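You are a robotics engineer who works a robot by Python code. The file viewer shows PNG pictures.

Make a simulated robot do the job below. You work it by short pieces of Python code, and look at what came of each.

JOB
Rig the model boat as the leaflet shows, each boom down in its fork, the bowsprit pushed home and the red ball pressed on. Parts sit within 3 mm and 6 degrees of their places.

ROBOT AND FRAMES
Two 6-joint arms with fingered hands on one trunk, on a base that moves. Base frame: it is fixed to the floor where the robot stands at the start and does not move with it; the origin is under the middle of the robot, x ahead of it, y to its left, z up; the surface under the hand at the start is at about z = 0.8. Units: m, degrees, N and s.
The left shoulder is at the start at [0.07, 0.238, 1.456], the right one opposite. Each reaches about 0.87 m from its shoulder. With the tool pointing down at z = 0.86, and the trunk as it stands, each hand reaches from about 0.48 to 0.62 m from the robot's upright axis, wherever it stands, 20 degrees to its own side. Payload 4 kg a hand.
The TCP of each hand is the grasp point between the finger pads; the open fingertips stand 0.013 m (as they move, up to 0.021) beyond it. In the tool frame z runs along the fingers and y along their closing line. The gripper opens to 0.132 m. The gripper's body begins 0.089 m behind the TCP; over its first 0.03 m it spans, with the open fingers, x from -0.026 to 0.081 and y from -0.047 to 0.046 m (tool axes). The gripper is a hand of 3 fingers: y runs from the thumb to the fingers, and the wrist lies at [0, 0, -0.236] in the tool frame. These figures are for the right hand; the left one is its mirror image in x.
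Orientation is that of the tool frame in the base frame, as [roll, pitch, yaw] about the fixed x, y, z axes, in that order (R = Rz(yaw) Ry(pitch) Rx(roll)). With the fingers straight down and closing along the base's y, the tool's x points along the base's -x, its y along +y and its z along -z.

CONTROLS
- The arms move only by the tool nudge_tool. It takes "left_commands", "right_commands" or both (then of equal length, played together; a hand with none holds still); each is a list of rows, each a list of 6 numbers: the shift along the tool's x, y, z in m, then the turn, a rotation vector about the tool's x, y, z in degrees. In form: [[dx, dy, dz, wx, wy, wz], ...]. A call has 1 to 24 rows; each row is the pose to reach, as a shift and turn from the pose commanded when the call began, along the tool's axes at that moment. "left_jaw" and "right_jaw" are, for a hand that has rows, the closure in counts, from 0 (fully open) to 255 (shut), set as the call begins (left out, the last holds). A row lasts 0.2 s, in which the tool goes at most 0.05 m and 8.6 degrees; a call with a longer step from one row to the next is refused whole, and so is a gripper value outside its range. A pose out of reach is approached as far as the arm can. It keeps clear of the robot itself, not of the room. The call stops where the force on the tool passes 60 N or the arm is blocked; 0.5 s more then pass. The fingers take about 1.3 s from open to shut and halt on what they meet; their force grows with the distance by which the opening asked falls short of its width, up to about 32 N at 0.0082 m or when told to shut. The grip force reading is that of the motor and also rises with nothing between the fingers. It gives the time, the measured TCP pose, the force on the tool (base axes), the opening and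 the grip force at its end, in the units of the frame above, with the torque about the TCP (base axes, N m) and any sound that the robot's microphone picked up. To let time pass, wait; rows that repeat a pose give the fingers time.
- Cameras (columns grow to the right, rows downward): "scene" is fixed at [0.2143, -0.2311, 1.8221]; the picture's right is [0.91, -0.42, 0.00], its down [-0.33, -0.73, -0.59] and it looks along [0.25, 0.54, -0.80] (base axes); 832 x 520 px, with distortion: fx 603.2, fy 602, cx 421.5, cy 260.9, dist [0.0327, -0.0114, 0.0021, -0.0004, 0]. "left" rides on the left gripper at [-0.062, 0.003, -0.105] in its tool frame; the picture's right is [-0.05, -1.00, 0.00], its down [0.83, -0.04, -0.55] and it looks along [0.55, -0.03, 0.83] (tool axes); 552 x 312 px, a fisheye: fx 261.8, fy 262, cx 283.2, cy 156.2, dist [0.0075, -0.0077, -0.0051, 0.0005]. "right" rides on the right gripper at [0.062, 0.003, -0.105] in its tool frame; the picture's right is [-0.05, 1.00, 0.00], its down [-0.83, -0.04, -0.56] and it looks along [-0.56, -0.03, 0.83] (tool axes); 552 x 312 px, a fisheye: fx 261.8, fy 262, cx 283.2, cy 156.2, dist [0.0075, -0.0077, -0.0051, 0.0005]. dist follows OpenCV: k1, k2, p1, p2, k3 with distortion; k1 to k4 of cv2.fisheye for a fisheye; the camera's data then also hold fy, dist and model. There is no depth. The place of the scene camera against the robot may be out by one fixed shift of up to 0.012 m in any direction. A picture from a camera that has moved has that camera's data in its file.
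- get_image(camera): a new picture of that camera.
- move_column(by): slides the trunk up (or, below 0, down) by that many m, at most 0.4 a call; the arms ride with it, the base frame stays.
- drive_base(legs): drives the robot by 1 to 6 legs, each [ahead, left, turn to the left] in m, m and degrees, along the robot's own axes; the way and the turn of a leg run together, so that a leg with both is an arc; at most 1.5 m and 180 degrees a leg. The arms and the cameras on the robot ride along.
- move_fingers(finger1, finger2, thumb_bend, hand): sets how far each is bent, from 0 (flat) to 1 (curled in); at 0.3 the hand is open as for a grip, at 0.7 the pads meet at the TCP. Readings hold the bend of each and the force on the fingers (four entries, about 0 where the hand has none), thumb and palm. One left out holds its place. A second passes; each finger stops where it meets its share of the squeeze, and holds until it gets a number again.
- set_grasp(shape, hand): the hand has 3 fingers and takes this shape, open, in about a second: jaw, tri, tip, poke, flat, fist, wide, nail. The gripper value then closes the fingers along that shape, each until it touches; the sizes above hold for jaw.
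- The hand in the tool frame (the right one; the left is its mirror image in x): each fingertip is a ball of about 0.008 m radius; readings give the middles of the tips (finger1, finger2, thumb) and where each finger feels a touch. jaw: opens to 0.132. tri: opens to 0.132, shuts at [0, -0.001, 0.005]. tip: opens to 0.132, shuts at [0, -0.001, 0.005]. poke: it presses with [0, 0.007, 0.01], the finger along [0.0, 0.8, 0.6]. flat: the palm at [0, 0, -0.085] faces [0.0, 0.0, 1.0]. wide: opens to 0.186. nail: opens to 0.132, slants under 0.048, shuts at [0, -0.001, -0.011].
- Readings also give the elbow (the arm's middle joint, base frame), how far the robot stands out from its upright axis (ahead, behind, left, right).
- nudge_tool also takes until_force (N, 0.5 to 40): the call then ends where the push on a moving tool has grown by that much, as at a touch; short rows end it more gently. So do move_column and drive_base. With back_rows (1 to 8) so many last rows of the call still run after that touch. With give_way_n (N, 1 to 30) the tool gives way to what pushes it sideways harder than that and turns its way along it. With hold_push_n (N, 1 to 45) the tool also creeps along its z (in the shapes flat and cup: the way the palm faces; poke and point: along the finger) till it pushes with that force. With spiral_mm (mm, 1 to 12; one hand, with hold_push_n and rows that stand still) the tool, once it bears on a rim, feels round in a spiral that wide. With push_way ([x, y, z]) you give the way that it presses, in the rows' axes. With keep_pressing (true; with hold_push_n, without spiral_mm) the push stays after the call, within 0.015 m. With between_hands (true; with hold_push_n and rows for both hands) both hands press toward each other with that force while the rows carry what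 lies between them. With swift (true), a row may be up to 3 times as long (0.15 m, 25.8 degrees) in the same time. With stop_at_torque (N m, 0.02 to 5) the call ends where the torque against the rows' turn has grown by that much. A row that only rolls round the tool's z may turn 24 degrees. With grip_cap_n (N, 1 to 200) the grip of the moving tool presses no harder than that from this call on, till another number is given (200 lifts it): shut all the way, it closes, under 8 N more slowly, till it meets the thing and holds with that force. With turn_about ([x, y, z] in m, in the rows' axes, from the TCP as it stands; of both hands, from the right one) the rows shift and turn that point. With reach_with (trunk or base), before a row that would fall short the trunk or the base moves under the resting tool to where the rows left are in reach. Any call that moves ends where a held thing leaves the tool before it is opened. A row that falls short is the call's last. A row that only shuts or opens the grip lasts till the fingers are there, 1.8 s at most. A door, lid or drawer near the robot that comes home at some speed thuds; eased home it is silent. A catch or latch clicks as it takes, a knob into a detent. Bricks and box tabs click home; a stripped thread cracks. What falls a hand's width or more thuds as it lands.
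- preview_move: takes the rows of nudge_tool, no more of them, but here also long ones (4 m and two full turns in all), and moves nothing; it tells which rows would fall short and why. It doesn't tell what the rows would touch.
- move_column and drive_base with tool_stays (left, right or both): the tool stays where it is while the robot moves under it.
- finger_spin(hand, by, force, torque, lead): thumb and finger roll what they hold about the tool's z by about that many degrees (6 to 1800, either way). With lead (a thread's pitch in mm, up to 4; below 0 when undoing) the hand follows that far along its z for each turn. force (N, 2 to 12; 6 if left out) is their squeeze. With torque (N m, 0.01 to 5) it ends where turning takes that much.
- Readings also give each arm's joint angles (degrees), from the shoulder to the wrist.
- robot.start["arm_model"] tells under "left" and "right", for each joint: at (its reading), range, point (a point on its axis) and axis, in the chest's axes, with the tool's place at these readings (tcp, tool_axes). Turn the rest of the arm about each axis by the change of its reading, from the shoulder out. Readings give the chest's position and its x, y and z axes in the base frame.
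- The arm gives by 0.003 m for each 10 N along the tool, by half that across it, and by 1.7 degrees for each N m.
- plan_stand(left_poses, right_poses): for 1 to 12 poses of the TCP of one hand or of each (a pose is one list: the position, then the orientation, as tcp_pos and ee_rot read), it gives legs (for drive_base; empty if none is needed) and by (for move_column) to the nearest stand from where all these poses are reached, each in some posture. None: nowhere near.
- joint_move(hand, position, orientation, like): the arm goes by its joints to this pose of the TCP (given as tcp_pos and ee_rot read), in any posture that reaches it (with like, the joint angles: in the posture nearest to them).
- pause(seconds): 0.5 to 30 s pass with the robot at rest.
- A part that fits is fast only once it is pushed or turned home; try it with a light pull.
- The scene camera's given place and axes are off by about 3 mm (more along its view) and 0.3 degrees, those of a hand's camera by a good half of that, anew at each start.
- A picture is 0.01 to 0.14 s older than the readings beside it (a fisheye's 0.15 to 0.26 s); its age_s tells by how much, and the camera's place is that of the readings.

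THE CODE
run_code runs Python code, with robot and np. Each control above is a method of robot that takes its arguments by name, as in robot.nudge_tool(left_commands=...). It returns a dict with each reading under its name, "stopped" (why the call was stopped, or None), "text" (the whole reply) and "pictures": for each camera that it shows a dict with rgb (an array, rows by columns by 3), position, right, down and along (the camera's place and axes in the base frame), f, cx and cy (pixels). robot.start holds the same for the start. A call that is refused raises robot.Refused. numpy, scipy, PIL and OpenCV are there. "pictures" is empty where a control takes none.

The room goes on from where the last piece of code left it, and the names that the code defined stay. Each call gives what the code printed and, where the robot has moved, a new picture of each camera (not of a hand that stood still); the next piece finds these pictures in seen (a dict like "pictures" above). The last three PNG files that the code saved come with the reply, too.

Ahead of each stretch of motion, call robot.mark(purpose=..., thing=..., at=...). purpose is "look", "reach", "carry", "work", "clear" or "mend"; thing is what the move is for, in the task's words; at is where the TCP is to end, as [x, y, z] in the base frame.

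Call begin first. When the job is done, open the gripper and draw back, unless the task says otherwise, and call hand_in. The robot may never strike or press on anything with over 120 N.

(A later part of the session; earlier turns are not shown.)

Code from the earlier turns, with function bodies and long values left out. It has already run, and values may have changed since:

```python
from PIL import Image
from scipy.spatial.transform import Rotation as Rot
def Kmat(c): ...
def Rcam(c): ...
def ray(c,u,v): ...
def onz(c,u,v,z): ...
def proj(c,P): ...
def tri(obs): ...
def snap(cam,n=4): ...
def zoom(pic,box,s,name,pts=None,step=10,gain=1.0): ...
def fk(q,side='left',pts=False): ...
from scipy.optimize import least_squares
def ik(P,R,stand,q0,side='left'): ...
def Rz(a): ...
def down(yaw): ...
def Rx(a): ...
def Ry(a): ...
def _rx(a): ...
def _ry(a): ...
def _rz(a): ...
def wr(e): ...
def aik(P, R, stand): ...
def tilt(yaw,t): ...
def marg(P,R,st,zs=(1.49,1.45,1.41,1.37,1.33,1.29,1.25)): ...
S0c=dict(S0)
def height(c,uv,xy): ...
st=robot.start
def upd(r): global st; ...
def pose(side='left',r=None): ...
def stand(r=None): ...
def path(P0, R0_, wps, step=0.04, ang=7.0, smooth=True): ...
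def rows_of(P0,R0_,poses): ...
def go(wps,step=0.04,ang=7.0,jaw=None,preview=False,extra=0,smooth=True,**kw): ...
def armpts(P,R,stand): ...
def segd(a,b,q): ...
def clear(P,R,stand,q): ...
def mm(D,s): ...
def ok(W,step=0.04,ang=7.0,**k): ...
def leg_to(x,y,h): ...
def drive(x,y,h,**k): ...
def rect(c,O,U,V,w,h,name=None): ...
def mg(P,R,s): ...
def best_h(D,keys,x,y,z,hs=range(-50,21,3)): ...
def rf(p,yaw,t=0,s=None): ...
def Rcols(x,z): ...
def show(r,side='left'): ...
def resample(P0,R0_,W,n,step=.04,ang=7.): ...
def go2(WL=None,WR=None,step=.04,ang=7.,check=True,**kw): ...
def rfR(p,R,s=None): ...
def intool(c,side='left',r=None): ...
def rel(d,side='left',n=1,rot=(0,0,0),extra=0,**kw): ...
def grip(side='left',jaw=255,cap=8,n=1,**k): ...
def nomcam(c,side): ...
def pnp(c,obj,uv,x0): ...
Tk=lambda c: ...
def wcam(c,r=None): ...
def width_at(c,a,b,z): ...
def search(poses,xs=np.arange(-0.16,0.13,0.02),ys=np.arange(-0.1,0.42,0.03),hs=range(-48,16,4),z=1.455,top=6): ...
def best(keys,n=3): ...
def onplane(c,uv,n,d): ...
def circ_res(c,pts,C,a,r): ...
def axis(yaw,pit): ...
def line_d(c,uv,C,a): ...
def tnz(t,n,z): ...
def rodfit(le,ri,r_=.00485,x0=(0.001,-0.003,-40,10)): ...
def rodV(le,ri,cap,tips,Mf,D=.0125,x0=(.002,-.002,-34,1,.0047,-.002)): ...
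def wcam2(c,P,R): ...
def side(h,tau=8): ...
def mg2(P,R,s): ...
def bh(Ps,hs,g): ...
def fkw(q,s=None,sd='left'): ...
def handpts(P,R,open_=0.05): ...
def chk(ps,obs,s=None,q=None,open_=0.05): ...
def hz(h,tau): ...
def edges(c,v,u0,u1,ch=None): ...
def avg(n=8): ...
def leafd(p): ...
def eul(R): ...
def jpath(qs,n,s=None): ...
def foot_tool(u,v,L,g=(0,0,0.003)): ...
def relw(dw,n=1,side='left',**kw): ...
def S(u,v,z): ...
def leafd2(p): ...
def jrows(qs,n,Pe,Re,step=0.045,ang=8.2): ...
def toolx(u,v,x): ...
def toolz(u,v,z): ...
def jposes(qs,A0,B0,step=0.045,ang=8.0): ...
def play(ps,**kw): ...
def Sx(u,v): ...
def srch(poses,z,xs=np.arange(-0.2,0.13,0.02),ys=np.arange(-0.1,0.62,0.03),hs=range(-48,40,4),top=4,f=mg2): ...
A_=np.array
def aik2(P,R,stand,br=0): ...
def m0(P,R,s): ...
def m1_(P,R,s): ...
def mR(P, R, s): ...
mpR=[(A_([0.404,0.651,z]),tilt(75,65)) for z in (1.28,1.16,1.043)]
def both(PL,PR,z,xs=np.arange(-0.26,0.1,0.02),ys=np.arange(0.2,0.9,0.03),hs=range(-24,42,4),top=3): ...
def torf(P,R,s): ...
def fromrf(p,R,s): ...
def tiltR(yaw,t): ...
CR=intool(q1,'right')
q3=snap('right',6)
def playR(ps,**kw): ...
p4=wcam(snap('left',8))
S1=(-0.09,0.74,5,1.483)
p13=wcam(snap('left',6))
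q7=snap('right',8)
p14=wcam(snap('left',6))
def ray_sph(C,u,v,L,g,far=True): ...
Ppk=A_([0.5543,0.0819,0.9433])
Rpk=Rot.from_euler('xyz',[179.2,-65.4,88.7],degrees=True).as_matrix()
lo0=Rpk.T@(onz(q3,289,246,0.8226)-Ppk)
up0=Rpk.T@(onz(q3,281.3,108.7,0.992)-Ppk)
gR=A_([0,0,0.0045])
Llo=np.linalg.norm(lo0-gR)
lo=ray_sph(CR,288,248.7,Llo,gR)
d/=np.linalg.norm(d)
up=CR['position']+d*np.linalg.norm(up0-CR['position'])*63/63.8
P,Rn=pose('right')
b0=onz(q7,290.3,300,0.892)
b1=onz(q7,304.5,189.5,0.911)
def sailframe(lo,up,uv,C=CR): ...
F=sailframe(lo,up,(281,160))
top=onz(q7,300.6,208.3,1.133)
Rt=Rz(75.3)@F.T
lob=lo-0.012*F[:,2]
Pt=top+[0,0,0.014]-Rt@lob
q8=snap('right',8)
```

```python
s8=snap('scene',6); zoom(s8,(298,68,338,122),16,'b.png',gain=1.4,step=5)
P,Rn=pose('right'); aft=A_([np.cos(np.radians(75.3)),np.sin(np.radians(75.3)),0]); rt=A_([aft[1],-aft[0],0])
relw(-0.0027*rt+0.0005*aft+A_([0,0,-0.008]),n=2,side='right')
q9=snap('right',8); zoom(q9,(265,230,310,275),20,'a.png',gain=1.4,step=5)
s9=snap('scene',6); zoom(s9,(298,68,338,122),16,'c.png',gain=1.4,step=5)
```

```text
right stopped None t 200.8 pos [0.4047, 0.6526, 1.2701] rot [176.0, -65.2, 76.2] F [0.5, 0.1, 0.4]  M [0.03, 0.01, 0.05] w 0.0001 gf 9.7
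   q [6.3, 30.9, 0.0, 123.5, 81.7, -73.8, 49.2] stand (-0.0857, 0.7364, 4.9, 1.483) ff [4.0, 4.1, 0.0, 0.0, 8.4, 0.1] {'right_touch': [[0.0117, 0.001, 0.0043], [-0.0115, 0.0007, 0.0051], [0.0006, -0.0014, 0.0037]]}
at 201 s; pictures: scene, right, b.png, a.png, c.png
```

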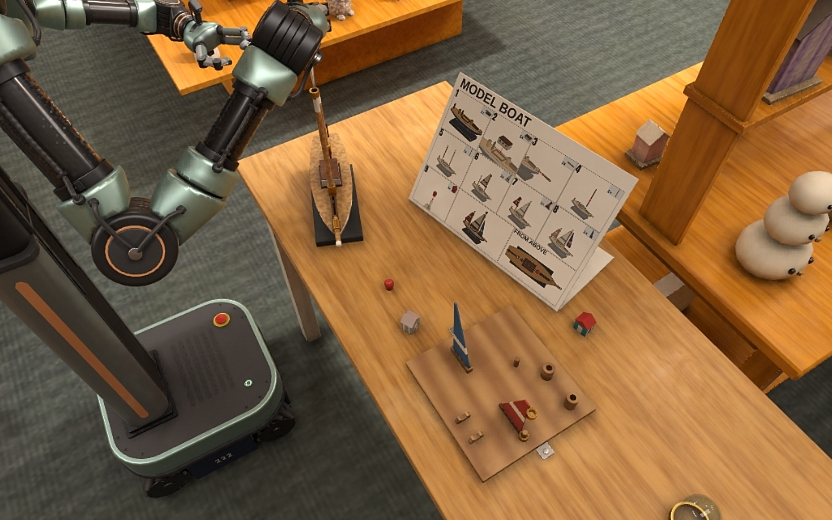

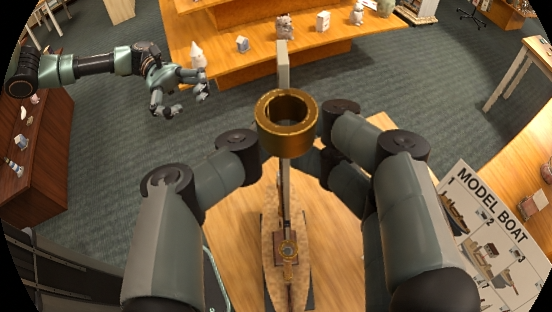

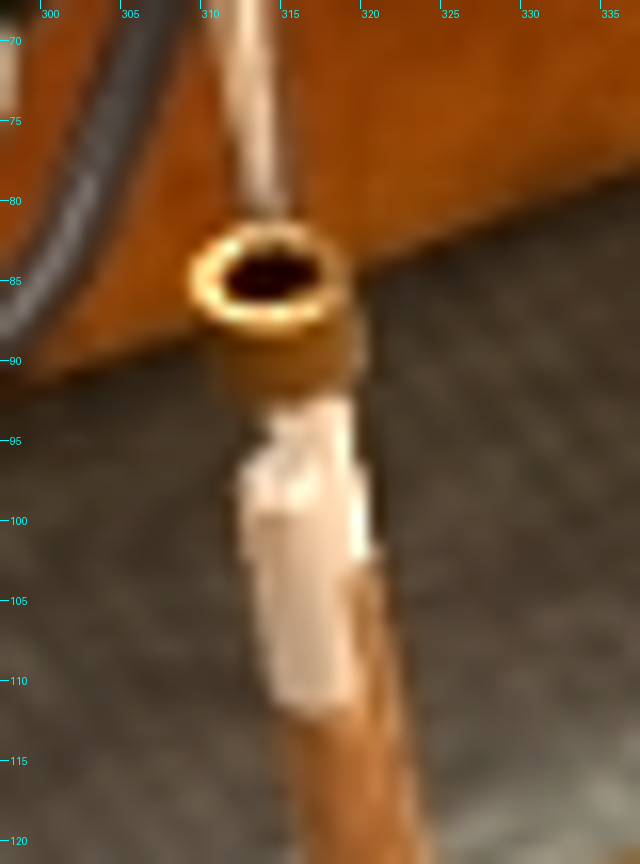

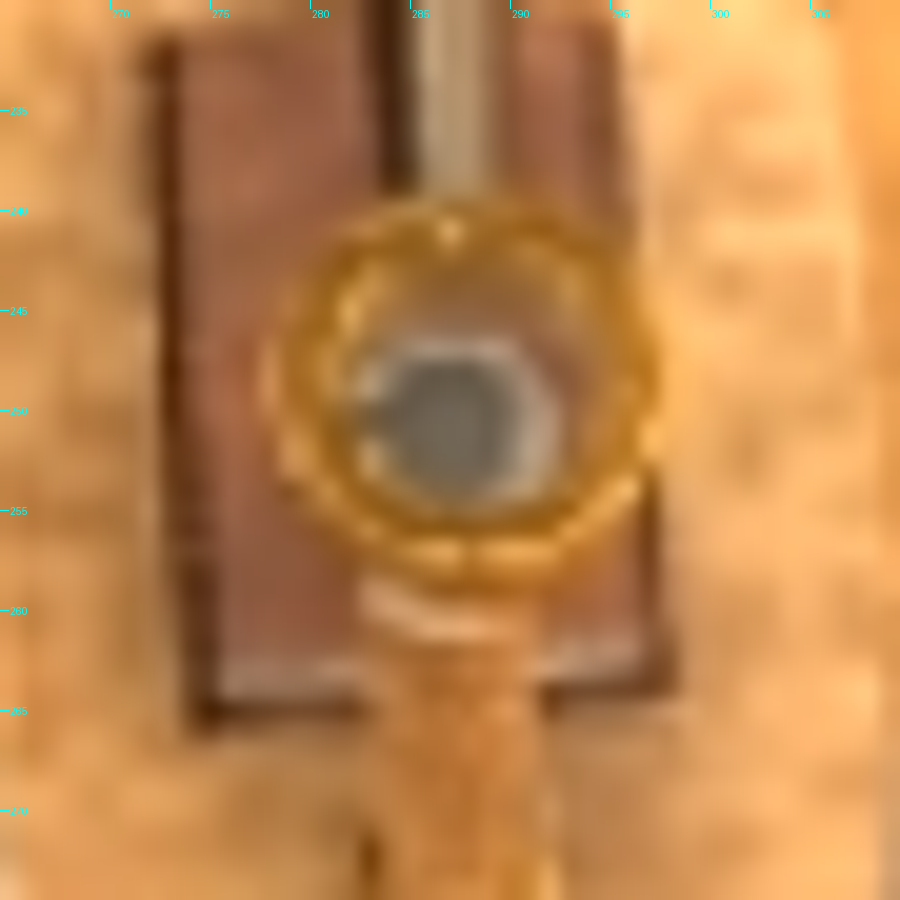

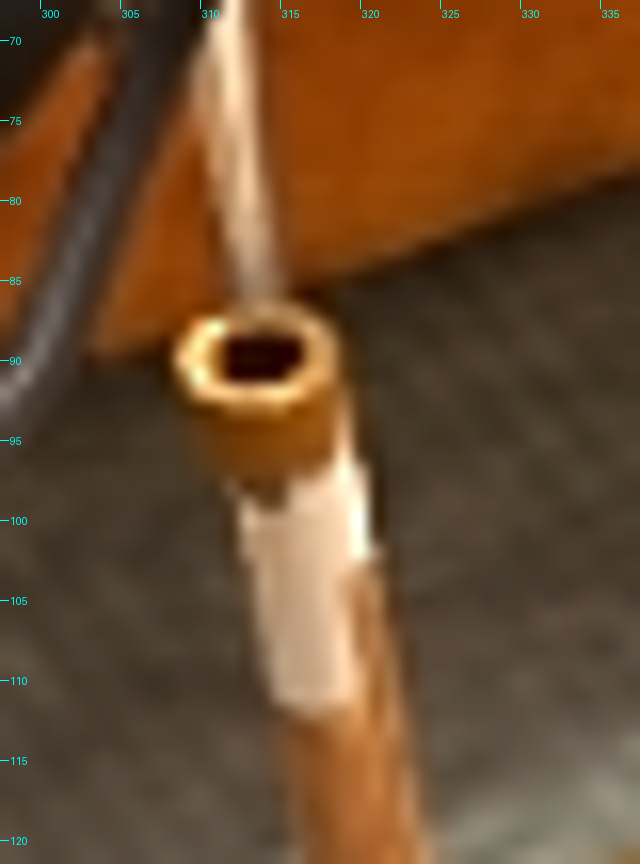

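```python
P,Rn=pose('right'); d=-0.0005*rt+0.0005*aft
ps=[(P+d+A_([0,0,-z]),Rn) for z in (0.0012,0.0025,0.0038,0.005,0.0062,0.0075,0.009,0.0105,0.0125,0.015,0.018,0.022)]
r=upd(robot.nudge_tool(right_commands=rows_of(P,Rn,ps),until_force=2.0)); show(r,'right')
q10=snap('right',8); zoom(q10,(265,230,310,275),20,'a.png',gain=1.4,step=5)
s10=snap('scene',6); zoom(s10,(298,68,338,122),16,'c.png',gain=1.4,step=5)
```

```text
right stopped None t 203.6 pos [0.4048, 0.6527, 1.2499] rot [176.0, -65.2, 76.2] F [-0.4, 0.1, -0.7]  M [-0.03, 0.03, -0.01] w 0.0001 gf 9.5
   q [4.0, 29.4, 0.0, 121.9, 80.9, -73.1, 45.6] stand (-0.0857, 0.7364, 4.9, 1.483) ff [4.2, 4.2, 0.1, 0.0, 8.3, 0.0] {'right_touch': [[0.0115, 0.0009, 0.0042], [-0.0108, 0.0005, 0.0055], [-0.0001, -0.0022, 0.004]]}
at 204 s; pictures: scene, right, a.png, c.png
```

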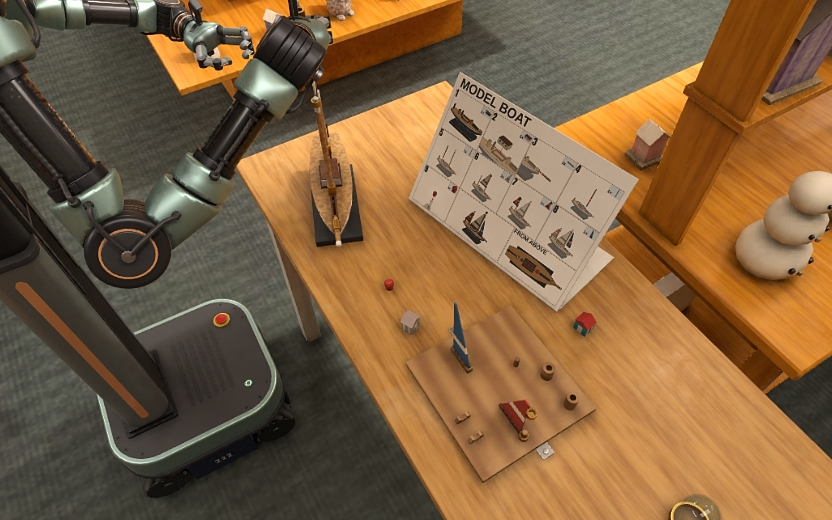

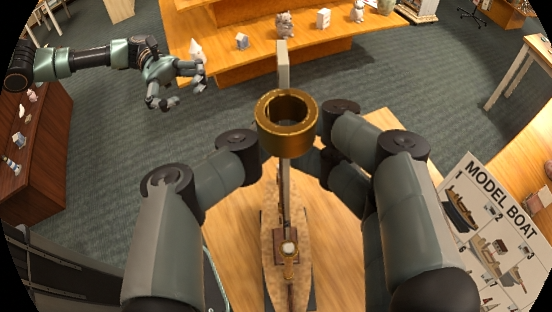

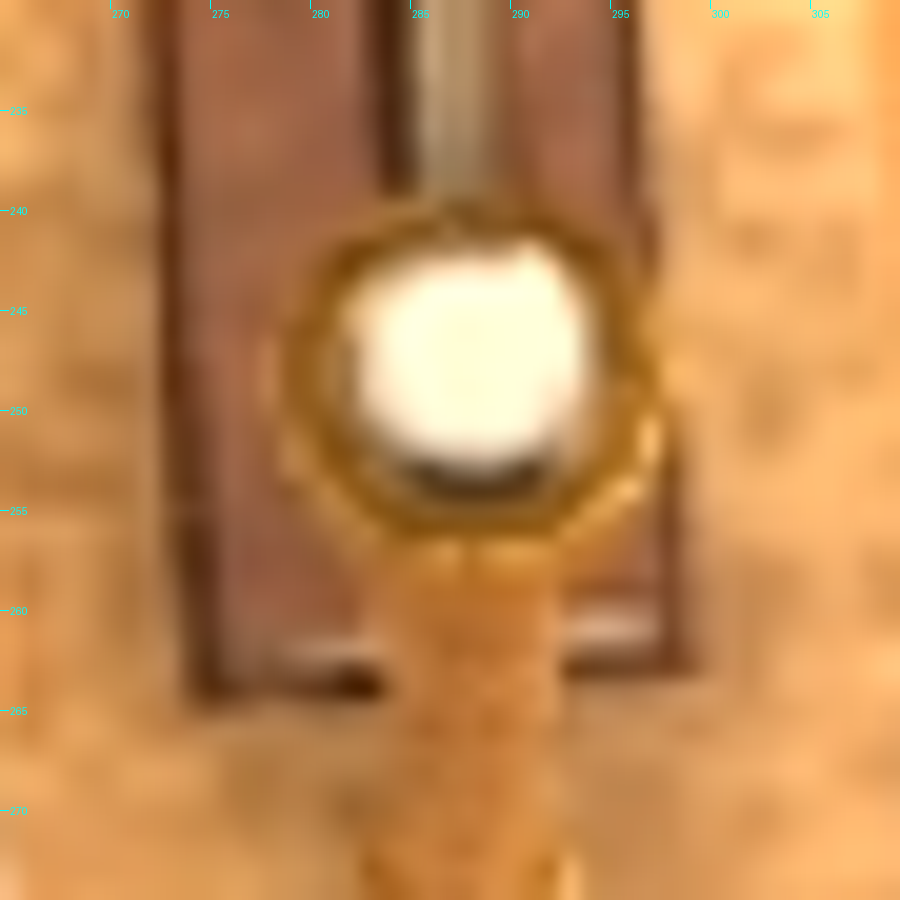

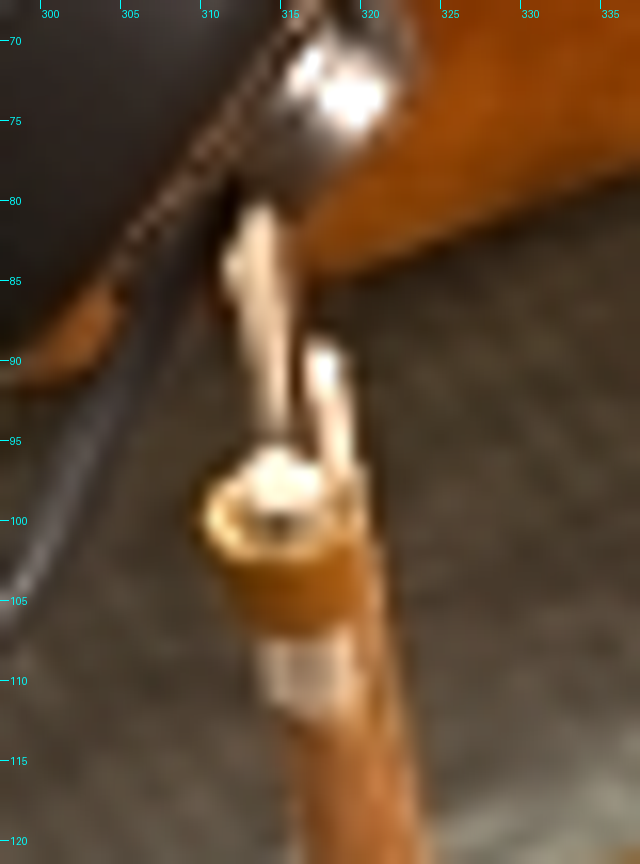

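```python
def plane(c,a,b):
    n=np.cross(ray(c,*a),ray(c,*b)); return n/np.linalg.norm(n)
zoom(q10,(268,235,308,300),16,'a.png',gain=1.4,step=5)
zoom(p13,(330,0,400,200),6,'b.png',gain=1.3,step=5)
N=[plane(p14,(335.3,1),(323,102)),plane(S0c,(315.4,97.5),(330.5,184.7)),plane(p4,(383.7,43),(336.5,235.5)),plane(q7,(300.6,208.3),(298,252.5))]
for n in N: print(n.round(3),'lean along normal (deg)',round(np.degrees(-n[2]/np.hypot(*n[:2])),2),'normal heading',round(np.degrees(np.arctan2(n[1],n[0]))))
Aq=A_(N); sol=np.linalg.lstsq(Aq[:,:2],-Aq[:,2],rcond=None)[0]; print('slope',sol.round(4),'aft',sol@aft[:2],'right',sol@rt[:2])
```

```text
[ 0.959  0.284 -0.005] lean along normal (deg) 0.27 normal heading 16
[-0.976  0.216  0.002] lean along normal (deg) -0.12 normal heading 168
[ 0.999  0.034 -0.002] lean along normal (deg) 0.12 normal heading 2
[-0.983  0.185 -0.   ] lean along normal (deg) 0.03 normal heading 169
slope [0.0023 0.0077] aft 0.008074378103051243 right 0.00027697294534410714
at 204 s; pictures: a.png, b.png
```

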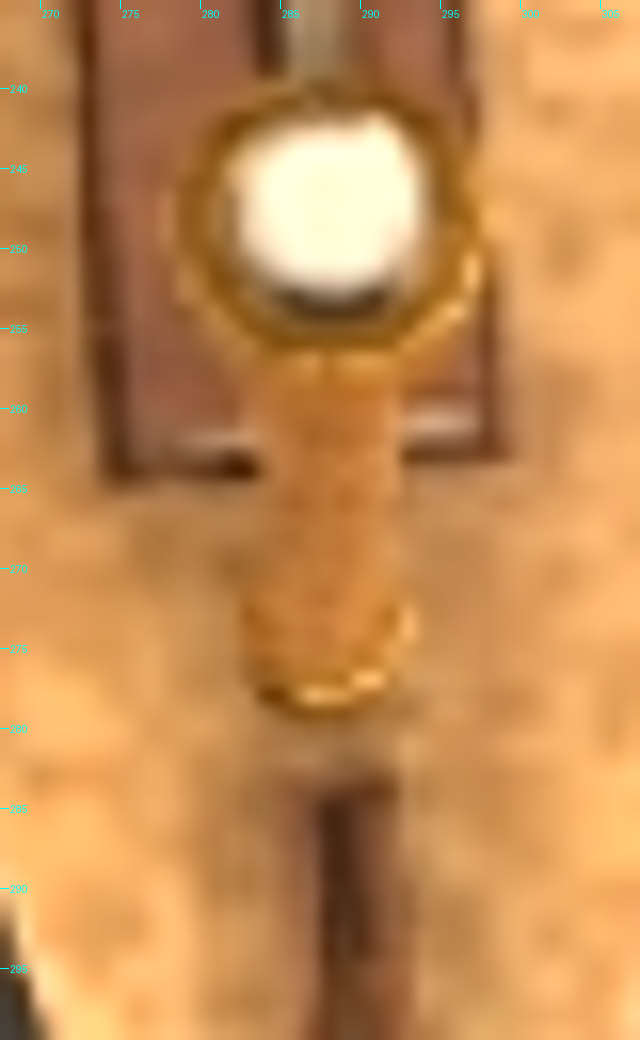

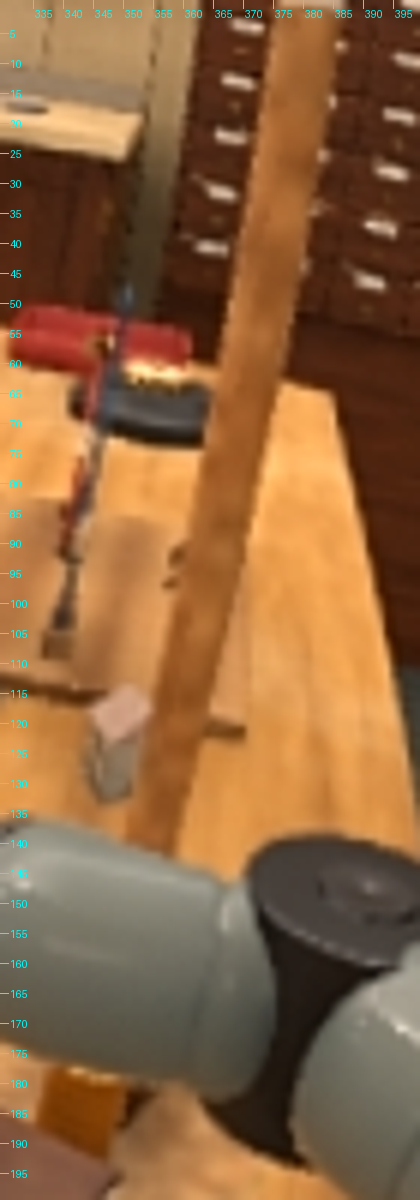

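```python
P,Rn=pose('right')
ps=[(P+A_([0,0,-z])-0.006*z*aft,Rn) for z in np.linspace(0.02,0.14,7)]
r=upd(robot.nudge_tool(right_commands=rows_of(P,Rn,ps),until_force=3.0)); show(r,'right')
q11=snap('right',8); zoom(q11,(235,70,345,290),5,'a.png',gain=1.4,step=10)
p15=wcam(snap('left',6)); zoom(p15,(255,0,365,165),7,'b.png',gain=1.3,step=10)
```

```text
right stopped None t 209.6 pos [0.4023, 0.6522, 1.1109] rot [175.9, -65.2, 76.2] F [-0.6, -0.6, 0.9]  M [0.01, 0.0, -0.01] w 0.0001 gf 10.0
   q [-4.2, 19.8, 0.0, 105.9, 78.5, -69.6, 21.0] stand (-0.0857, 0.7364, 4.9, 1.483) ff [4.6, 4.6, 0.1, 0.0, 9.4, 0.0] {'right_touch': [[0.0124, 0.0002, 0.0043], [-0.012, 0.0012, 0.005], [0.0002, -0.0017, 0.0038]]}
at 210 s; pictures: scene, right, a.png, b.png
```

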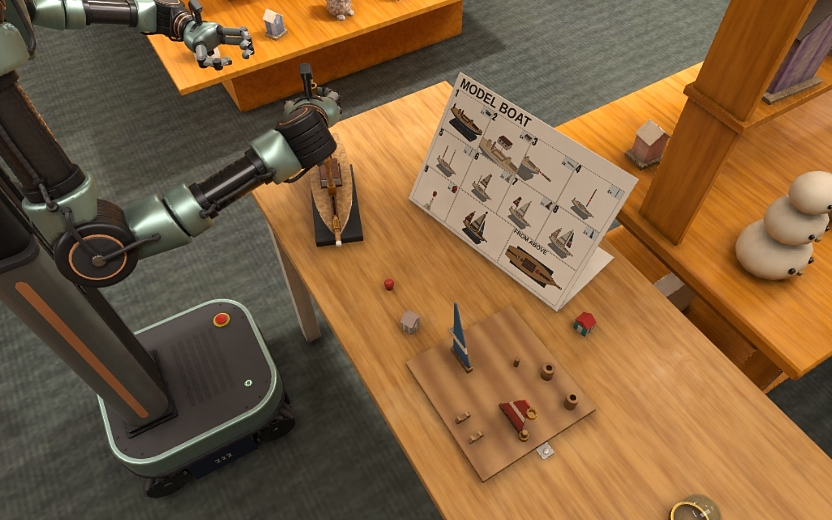

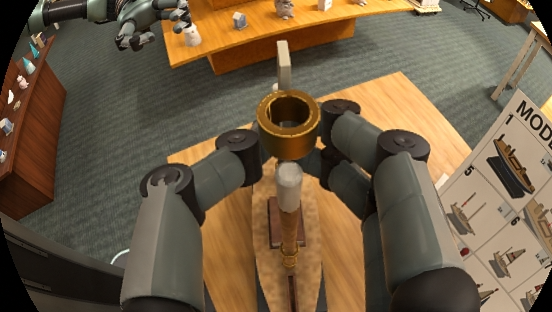

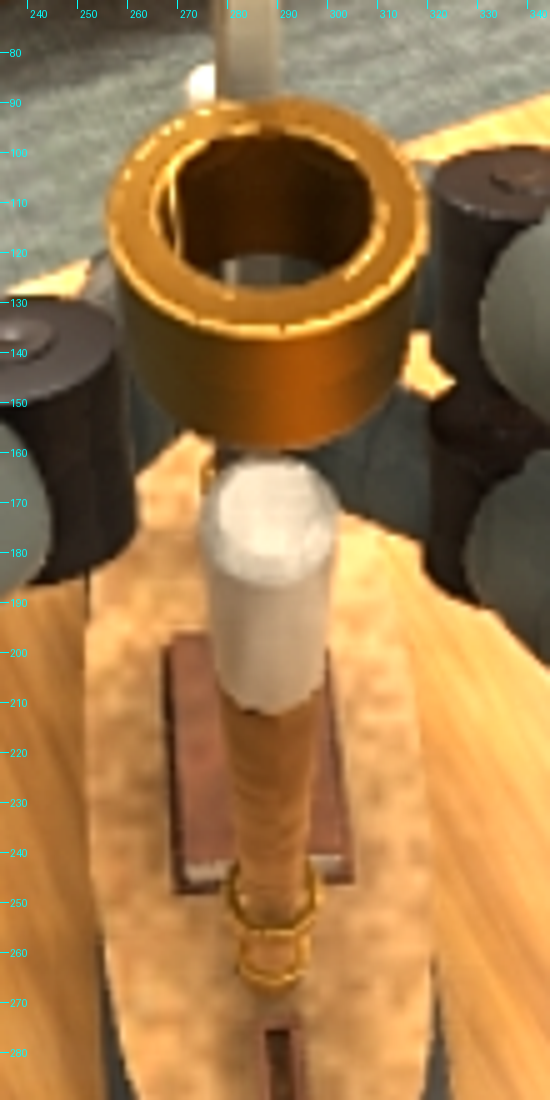

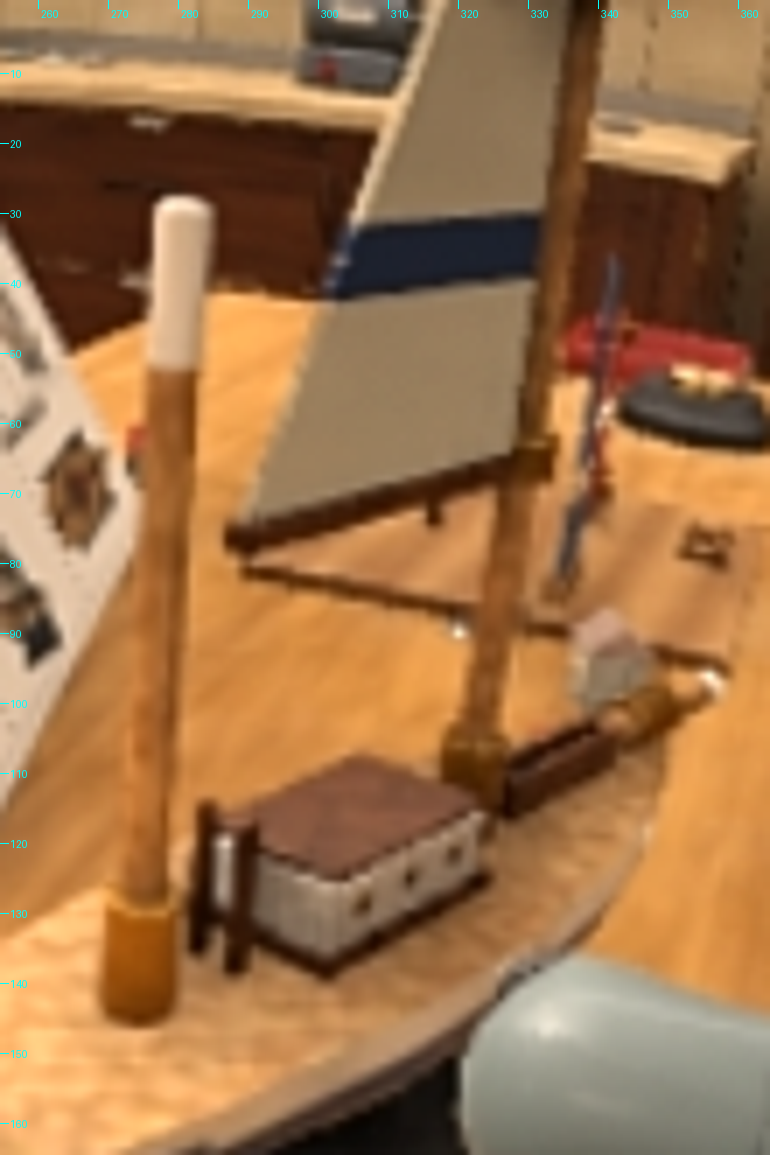

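```python
zoom(q11,(250,85,330,195),11,'a.png',gain=1.4,step=5)
def unit(v): return v/np.linalg.norm(v)
o=A_(CR['position'])
lo=ray_sph(CR,289,248.5,Llo,gR); up=o+unit(ray(CR,288.2,111.7))*np.linalg.norm(up0-o)*63/64.3
a=unit(up-lo); f=unit(A_([0,0,1.])-a*a[2]); print(lo,up,np.linalg.norm(up-lo))
def circ(C,c,a,r,n=24):
    e1=unit(np.cross(a,[0,1,0.])); e2=np.cross(a,e1); return proj(C,A_([c+r*(np.cos(t)*e1+np.sin(t)*e2) for t in np.linspace(0,2*np.pi,n,endpoint=False)]))
for nm,mt in (('by size 10',o+unit(ray(CR,288.6,174.5))*0.094),('by size 10.2',o+unit(ray(CR,288.6,174.5))*0.096),('by descent',ray_sph(CR,288.6,174.5,0.1415,lo,False))):
    w=mt-up; print(nm,'below ring top',round(-w@a,4),'aft',round(w@f,4),'y',round(w@np.cross(f,a),4),np.cross(f,a).round(2))
pts=np.r_[circ(CR,up,a,0.0083),circ(CR,up-0.012*a,a,0.0083),circ(CR,up-0.028*a,a,0.005)]
zoom(q11,(250,85,330,195),11,'a.png',gain=1.4,step=5,pts=pts)
```

```text
[-0.1191 -0.0029  0.0293] [ 0.0353  0.0014 -0.0421] 0.1701300131180894
by size 10 below ring top 0.0324 aft -0.0012 y -0.0 [-0.03  1.    0.  ]
by size 10.2 below ring top 0.0342 aft -0.0003 y -0.0 [-0.03  1.    0.  ]
by descent below ring top 0.0287 aft -0.0032 y -0.0001 [-0.03  1.    0.  ]
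at 210 s; pictures: a.png
```

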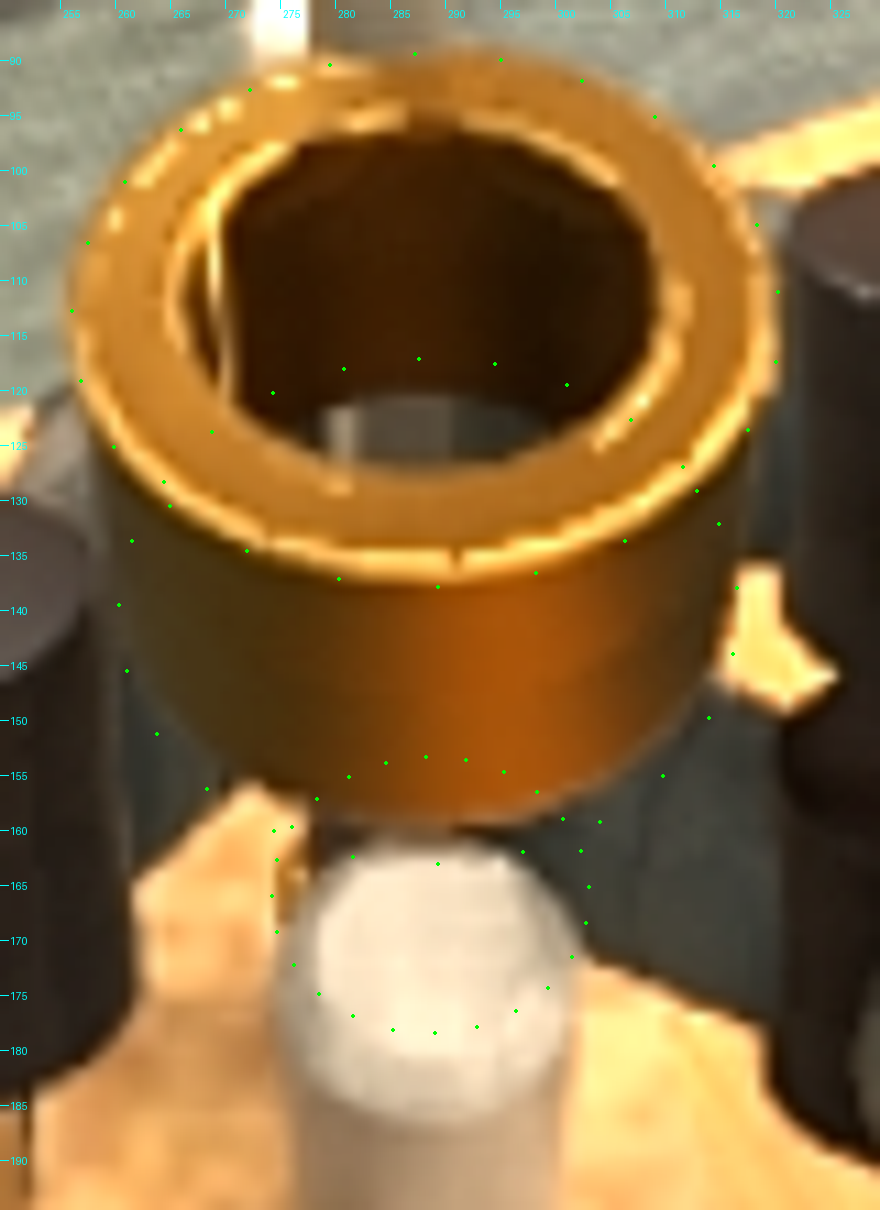

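```python
P,Rn=pose('right')
def about(P,R,pt_tool,axis_w,deg,dw=(0,0,0)):
    c=P+R@pt_tool; D=Rot.from_rotvec(unit(A_(axis_w))*np.radians(deg)).as_matrix(); return (c+D@(P-c)+A_(dw),D@R)
axr=np.cross([0,0,1.],-aft)   # turns 'up' toward the bow
W=about(P,Rn,lo,axr,1.05,(0,0,-0.010)); print(W[0]-P)
ps=[about(P,Rn,lo,axr,1.05*min(1,k/2),(0,0,-0.0025*k)) for k in (1,2,3,4)]
r=upd(robot.nudge_tool(right_commands=rows_of(P,Rn,ps),until_force=2.5)); show(r,'right')
q12=snap('right',8); zoom(q12,(250,85,330,205),10,'a.png',gain=1.4,step=5)
```

```text
[-0.0006 -0.0021 -0.0096]
right stopped None t 210.8 pos [0.4027, 0.6483, 1.0999] rot [175.7, -66.1, 76.5] F [0.0, 0.7, -0.7]  M [0.0, -0.02, 0.04] w 0.0001 gf 9.5
   q [-4.6, 19.7, 0.0, 103.7, 80.3, -68.6, 18.0] stand (-0.0857, 0.7364, 4.9, 1.483) ff [4.8, 4.6, 0.0, 0.0, 9.4, 0.0] {'right_touch': [[0.0122, 0.0011, 0.0037], [-0.0115, 0.0007, 0.0059], [0.0, -0.0017, 0.0036]]}
at 211 s; pictures: scene, right, a.png
```

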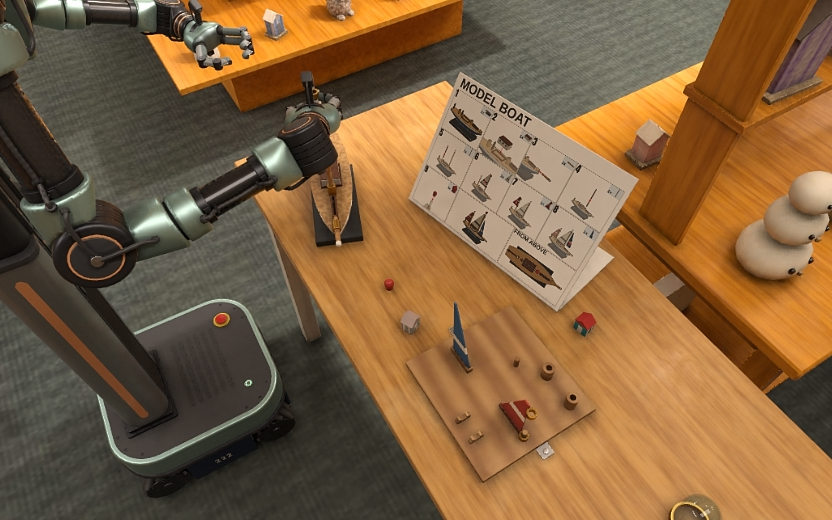

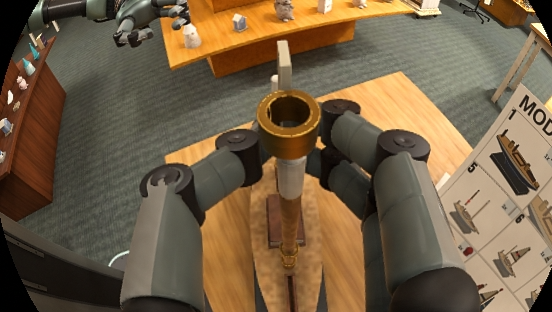

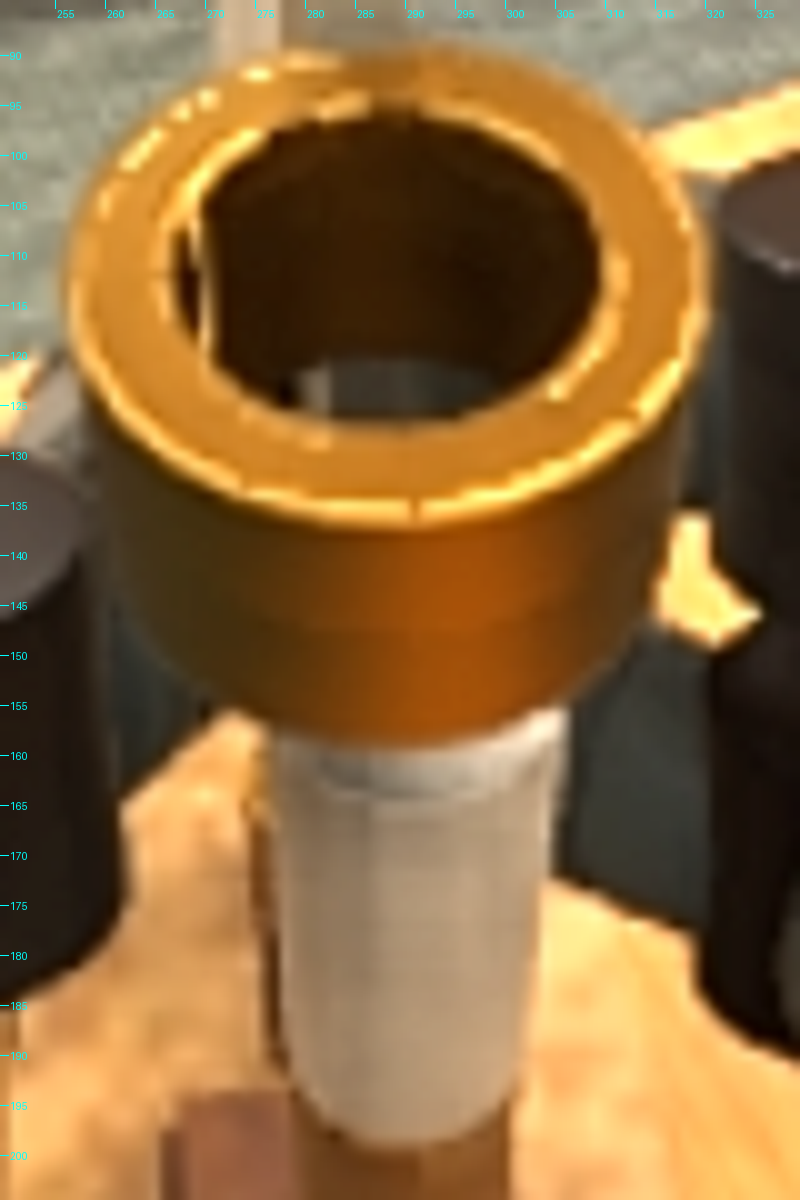

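```python
def cyl_pt(C,ul,ur,v,vnear,D,a):
    # centre of a circle (axis a, diameter D) from its silhouette width and near edge
    def res(c):
        p=circ(C,c,a,D/2,72); return [p[:,0].min()-ul,p[:,0].max()-ur,p[:,1].max()-vnear]
    c0=o+unit(ray(C,(ul+ur)/2,v))*D*262/(ur-ul); return least_squares(res,c0,x_scale=1e-3).x
for Dr,Dc in ((0.0175,0.0104),(0.0175,0.010),(0.017,0.0104)):
    rc=cyl_pt(CR,256,321,112,137.3,Dr,a); sh=cyl_pt(CR,275.8,306.8,153,164.6,Dc,a); ce=cyl_pt(CR,277.7,302,188,199.3,Dc,a); sh11=cyl_pt(CR,274.7,302.5,174,187,Dc,a)
    print([np.round([-(p-rc)@a,(p-rc)@f,(p-rc)[1]+0.03*0*1],4).tolist() for p in (sh,ce,sh11)],np.linalg.norm(rc-lo).round(4))
```

```text
[[0.0209, 0.0006, 0.0004], [0.0491, -0.0, -0.0008], [0.0339, -0.0014, -0.001]] 0.1681
[[0.0181, -0.0012, 0.0003], [0.0452, -0.0018, -0.0008], [0.0305, -0.0031, -0.0009]] 0.1681
[[0.0224, 0.0019, 0.0004], [0.0506, 0.0013, -0.0008], [0.0354, -0.0001, -0.001]] 0.1696
at 211 s; pictures: none, as the robot has not moved
```

```python
P,Rn=pose('right'); d=0.0007*rt
ps=[(P+d+A_([0,0,-z]),Rn) for z in (0.002,0.004,0.0055,0.007,0.0082,0.0095,0.011,0.0125,0.0145,0.017,0.021,0.026,0.032)]
r=upd(robot.nudge_tool(right_commands=rows_of(P,Rn,ps),until_force=2.2)); show(r,'right')
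q13=snap('right',8); zoom(q13,(235,60,345,290),5,'a.png',gain=1.4,step=10)
p16=wcam(snap('left',10)); zoom(p16,(262,70,342,150),13,'b.png',gain=1.4,step=5)
```

```text
right stopped None t 213.9 pos [0.4043, 0.649, 1.0676] rot [175.7, -66.2, 76.4] F [-0.2, 0.8, 0.5]  M [0.01, 0.0, -0.01] w 0.0001 gf 10.0
   q [-4.6, 17.6, 0.0, 97.9, 80.5, -68.0, 11.7] stand (-0.0856, 0.7364, 4.9, 1.483) ff [4.8, 4.5, 0.0, 0.1, 9.4, 0.1] {'right_touch': [[0.0116, 0.0016, 0.0047], [-0.0121, 0.0019, 0.0056], [-0.0003, -0.0015, 0.004]]}
at 214 s; pictures: scene, right, a.png, b.png
```

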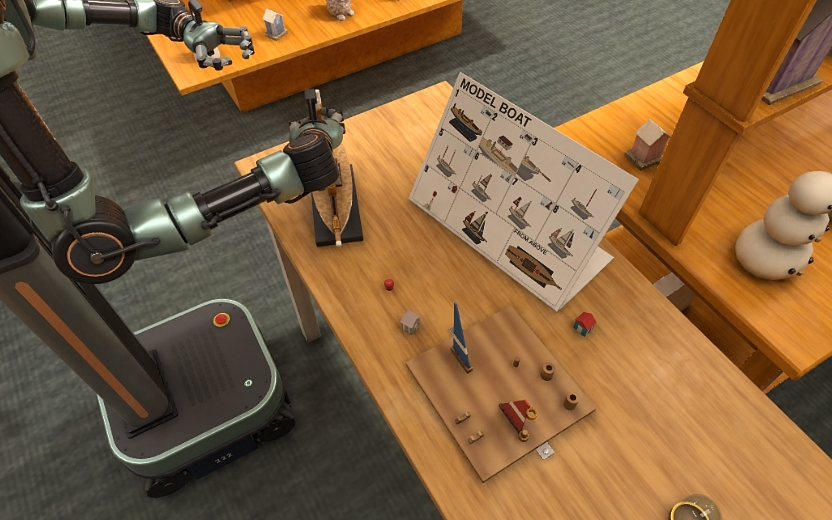

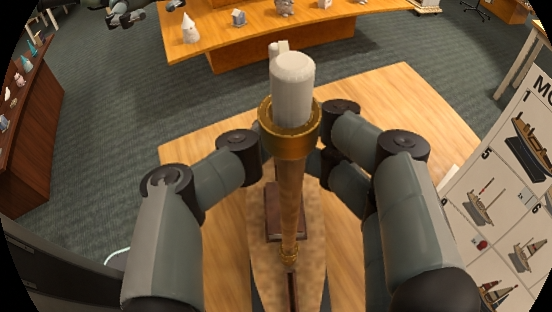

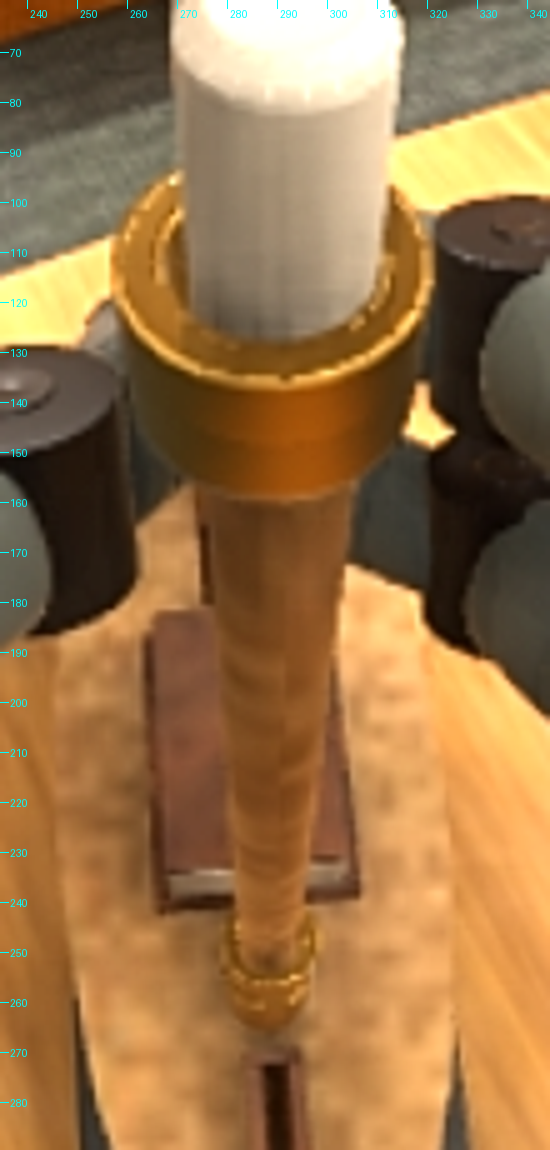

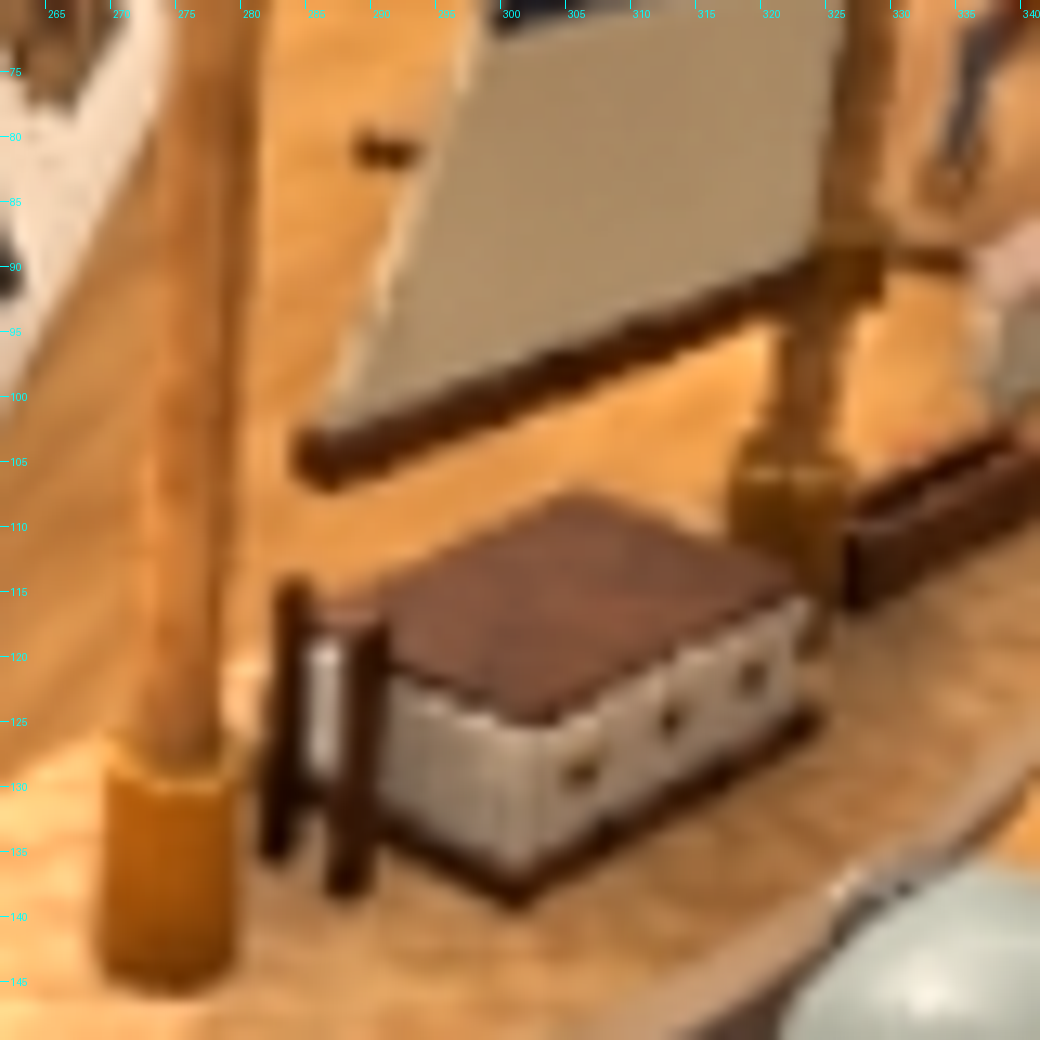

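```python
def hdir(c,a,b):
    n=plane(c,a,b); d=np.cross(n,[0,0,1.]); d=d*np.sign(d@aft); return np.degrees(np.arctan2(d[1],d[0]))
def darkline(c,us,v0,v1):
    out=[]
    for u in us:
        vc=v0+(v1-v0)*(u-us[0])/(us[-1]-us[0]); vs=np.arange(int(round(vc))-3,int(round(vc))+4); gI=c['rgb'][vs,u,0].astype(float)
        w=np.clip(np.linspace(gI[0],gI[-1],len(vs))-gI,0,None); w=np.clip(w-0.2*w.max(),0,None); out.append((u,(w*vs).sum()/w.sum()))
    out=A_(out); k=np.polyfit(out[:,0],out[:,1],1); return k
k=darkline(p16,np.arange(289,320),104.5,92.3); print(k, 'boom heading',hdir(p16,(289,np.polyval(k,289)),(319,np.polyval(k,319))))
kc=darkline(p16,np.arange(304,323),136.5,125.5); print('cabin frame heading',hdir(p16,(304,np.polyval(kc,304)),(322,np.polyval(kc,322))),'sockets',hdir(p16,(275,127.7),(322.5,104.3)))
ms=onz(p16,322.5,104.3,0.911); mz=onz(p16,275,127.7,0.911); print(ms,mz,np.linalg.norm(ms-mz))
f1=onz(p16,282.7,135,0.885); f2=onz(p16,288,137.8,0.885); print('posts',f1,f2,np.linalg.norm(f1-f2),height(p16,(284,114.5),f1[:2]),height(p16,(290,117.3),f2[:2]))
zb=height(p16,(324.3,np.polyval(k,324.3)),ms[:2])[2]; be=onz(p16,286,np.polyval(k,286),zb); print('boom z',zb,'end',be,'aft',(be-ms)@aft,'right',(be-(f1+f2)/2)@rt,'fork aft',((f1+f2)/2-ms)@aft,'fork right',((f1+f2)/2-ms)@rt)
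a_=np.hstack([c['rgb'][150:270,262:312] for c in (q8,q10,q11,q12,q13)])
Image.fromarray(np.clip(a_*1.5,0,255).astype(np.uint8)).resize((250*6,120*6),Image.BICUBIC).save('a.png')
```

```text
[ -0.3893 216.965 ] boom heading 74.97248553528541
cabin frame heading 75.64263121163907 sockets 76.67707582606519
[0.4   0.633 0.911] [0.4287 0.7542 0.911 ] 0.12450351767290926
posts [0.4287 0.7268 0.885 ] [0.4179 0.7297 0.885 ] 0.011116366859087899 [0.4289 0.7269 0.9207] [0.4176 0.7296 0.9205]
boom z 0.9368650167231916 end [0.4258 0.7288 0.9369] aft 0.09919780715222566 right 0.0022785882705081916 fork aft 0.09803000359960352 fork right -0.0015873103966446945
at 214 s; pictures: a.png
```

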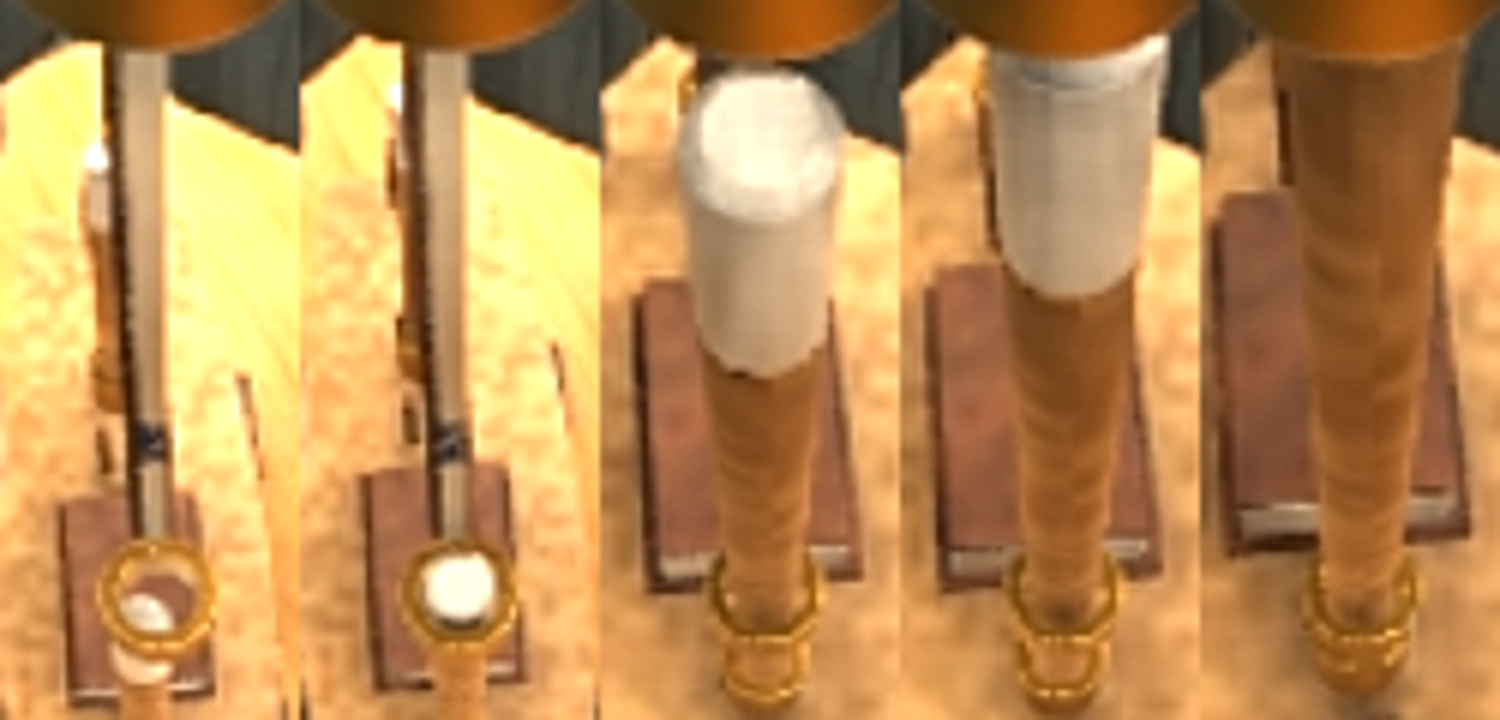

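```python
P,Rn=pose('right')
ps=[about(P,Rn,lo,[0,0,1.],0.4*k/4,(0,0,-z)) for k,z in zip((1,2,3,4),(0.004,0.0075,0.0098,0.0115))]
r=upd(robot.nudge_tool(right_commands=rows_of(P,Rn,ps),until_force=2.2)); show(r,'right')
p17=wcam(snap('left',12)); zoom(p17,(272,95,312,145),20,'b.png',gain=1.7,step=5)
q14=snap('right',10); zoom(q14,(255,140,315,200),14,'a.png',gain=1.6,step=5)
```

```text
right stopped None t 215.0 pos [0.4037, 0.6489, 1.0553] rot [175.8, -66.1, 76.5] F [-0.3, 0.9, -0.6]  M [0.01, -0.01, 0.01] w 0.0001 gf 10.0
   q [-4.5, 17.1, 0.0, 95.8, 80.8, -67.8, 9.7] stand (-0.0857, 0.7364, 4.9, 1.483) ff [4.9, 4.4, 0.0, 0.0, 9.3, 0.1] {'right_touch': [[0.0113, 0.0013, 0.0042], [-0.0116, 0.0012, 0.0049], [0.0, -0.001, 0.0027]]}
at 215 s; pictures: scene, right, b.png, a.png
```

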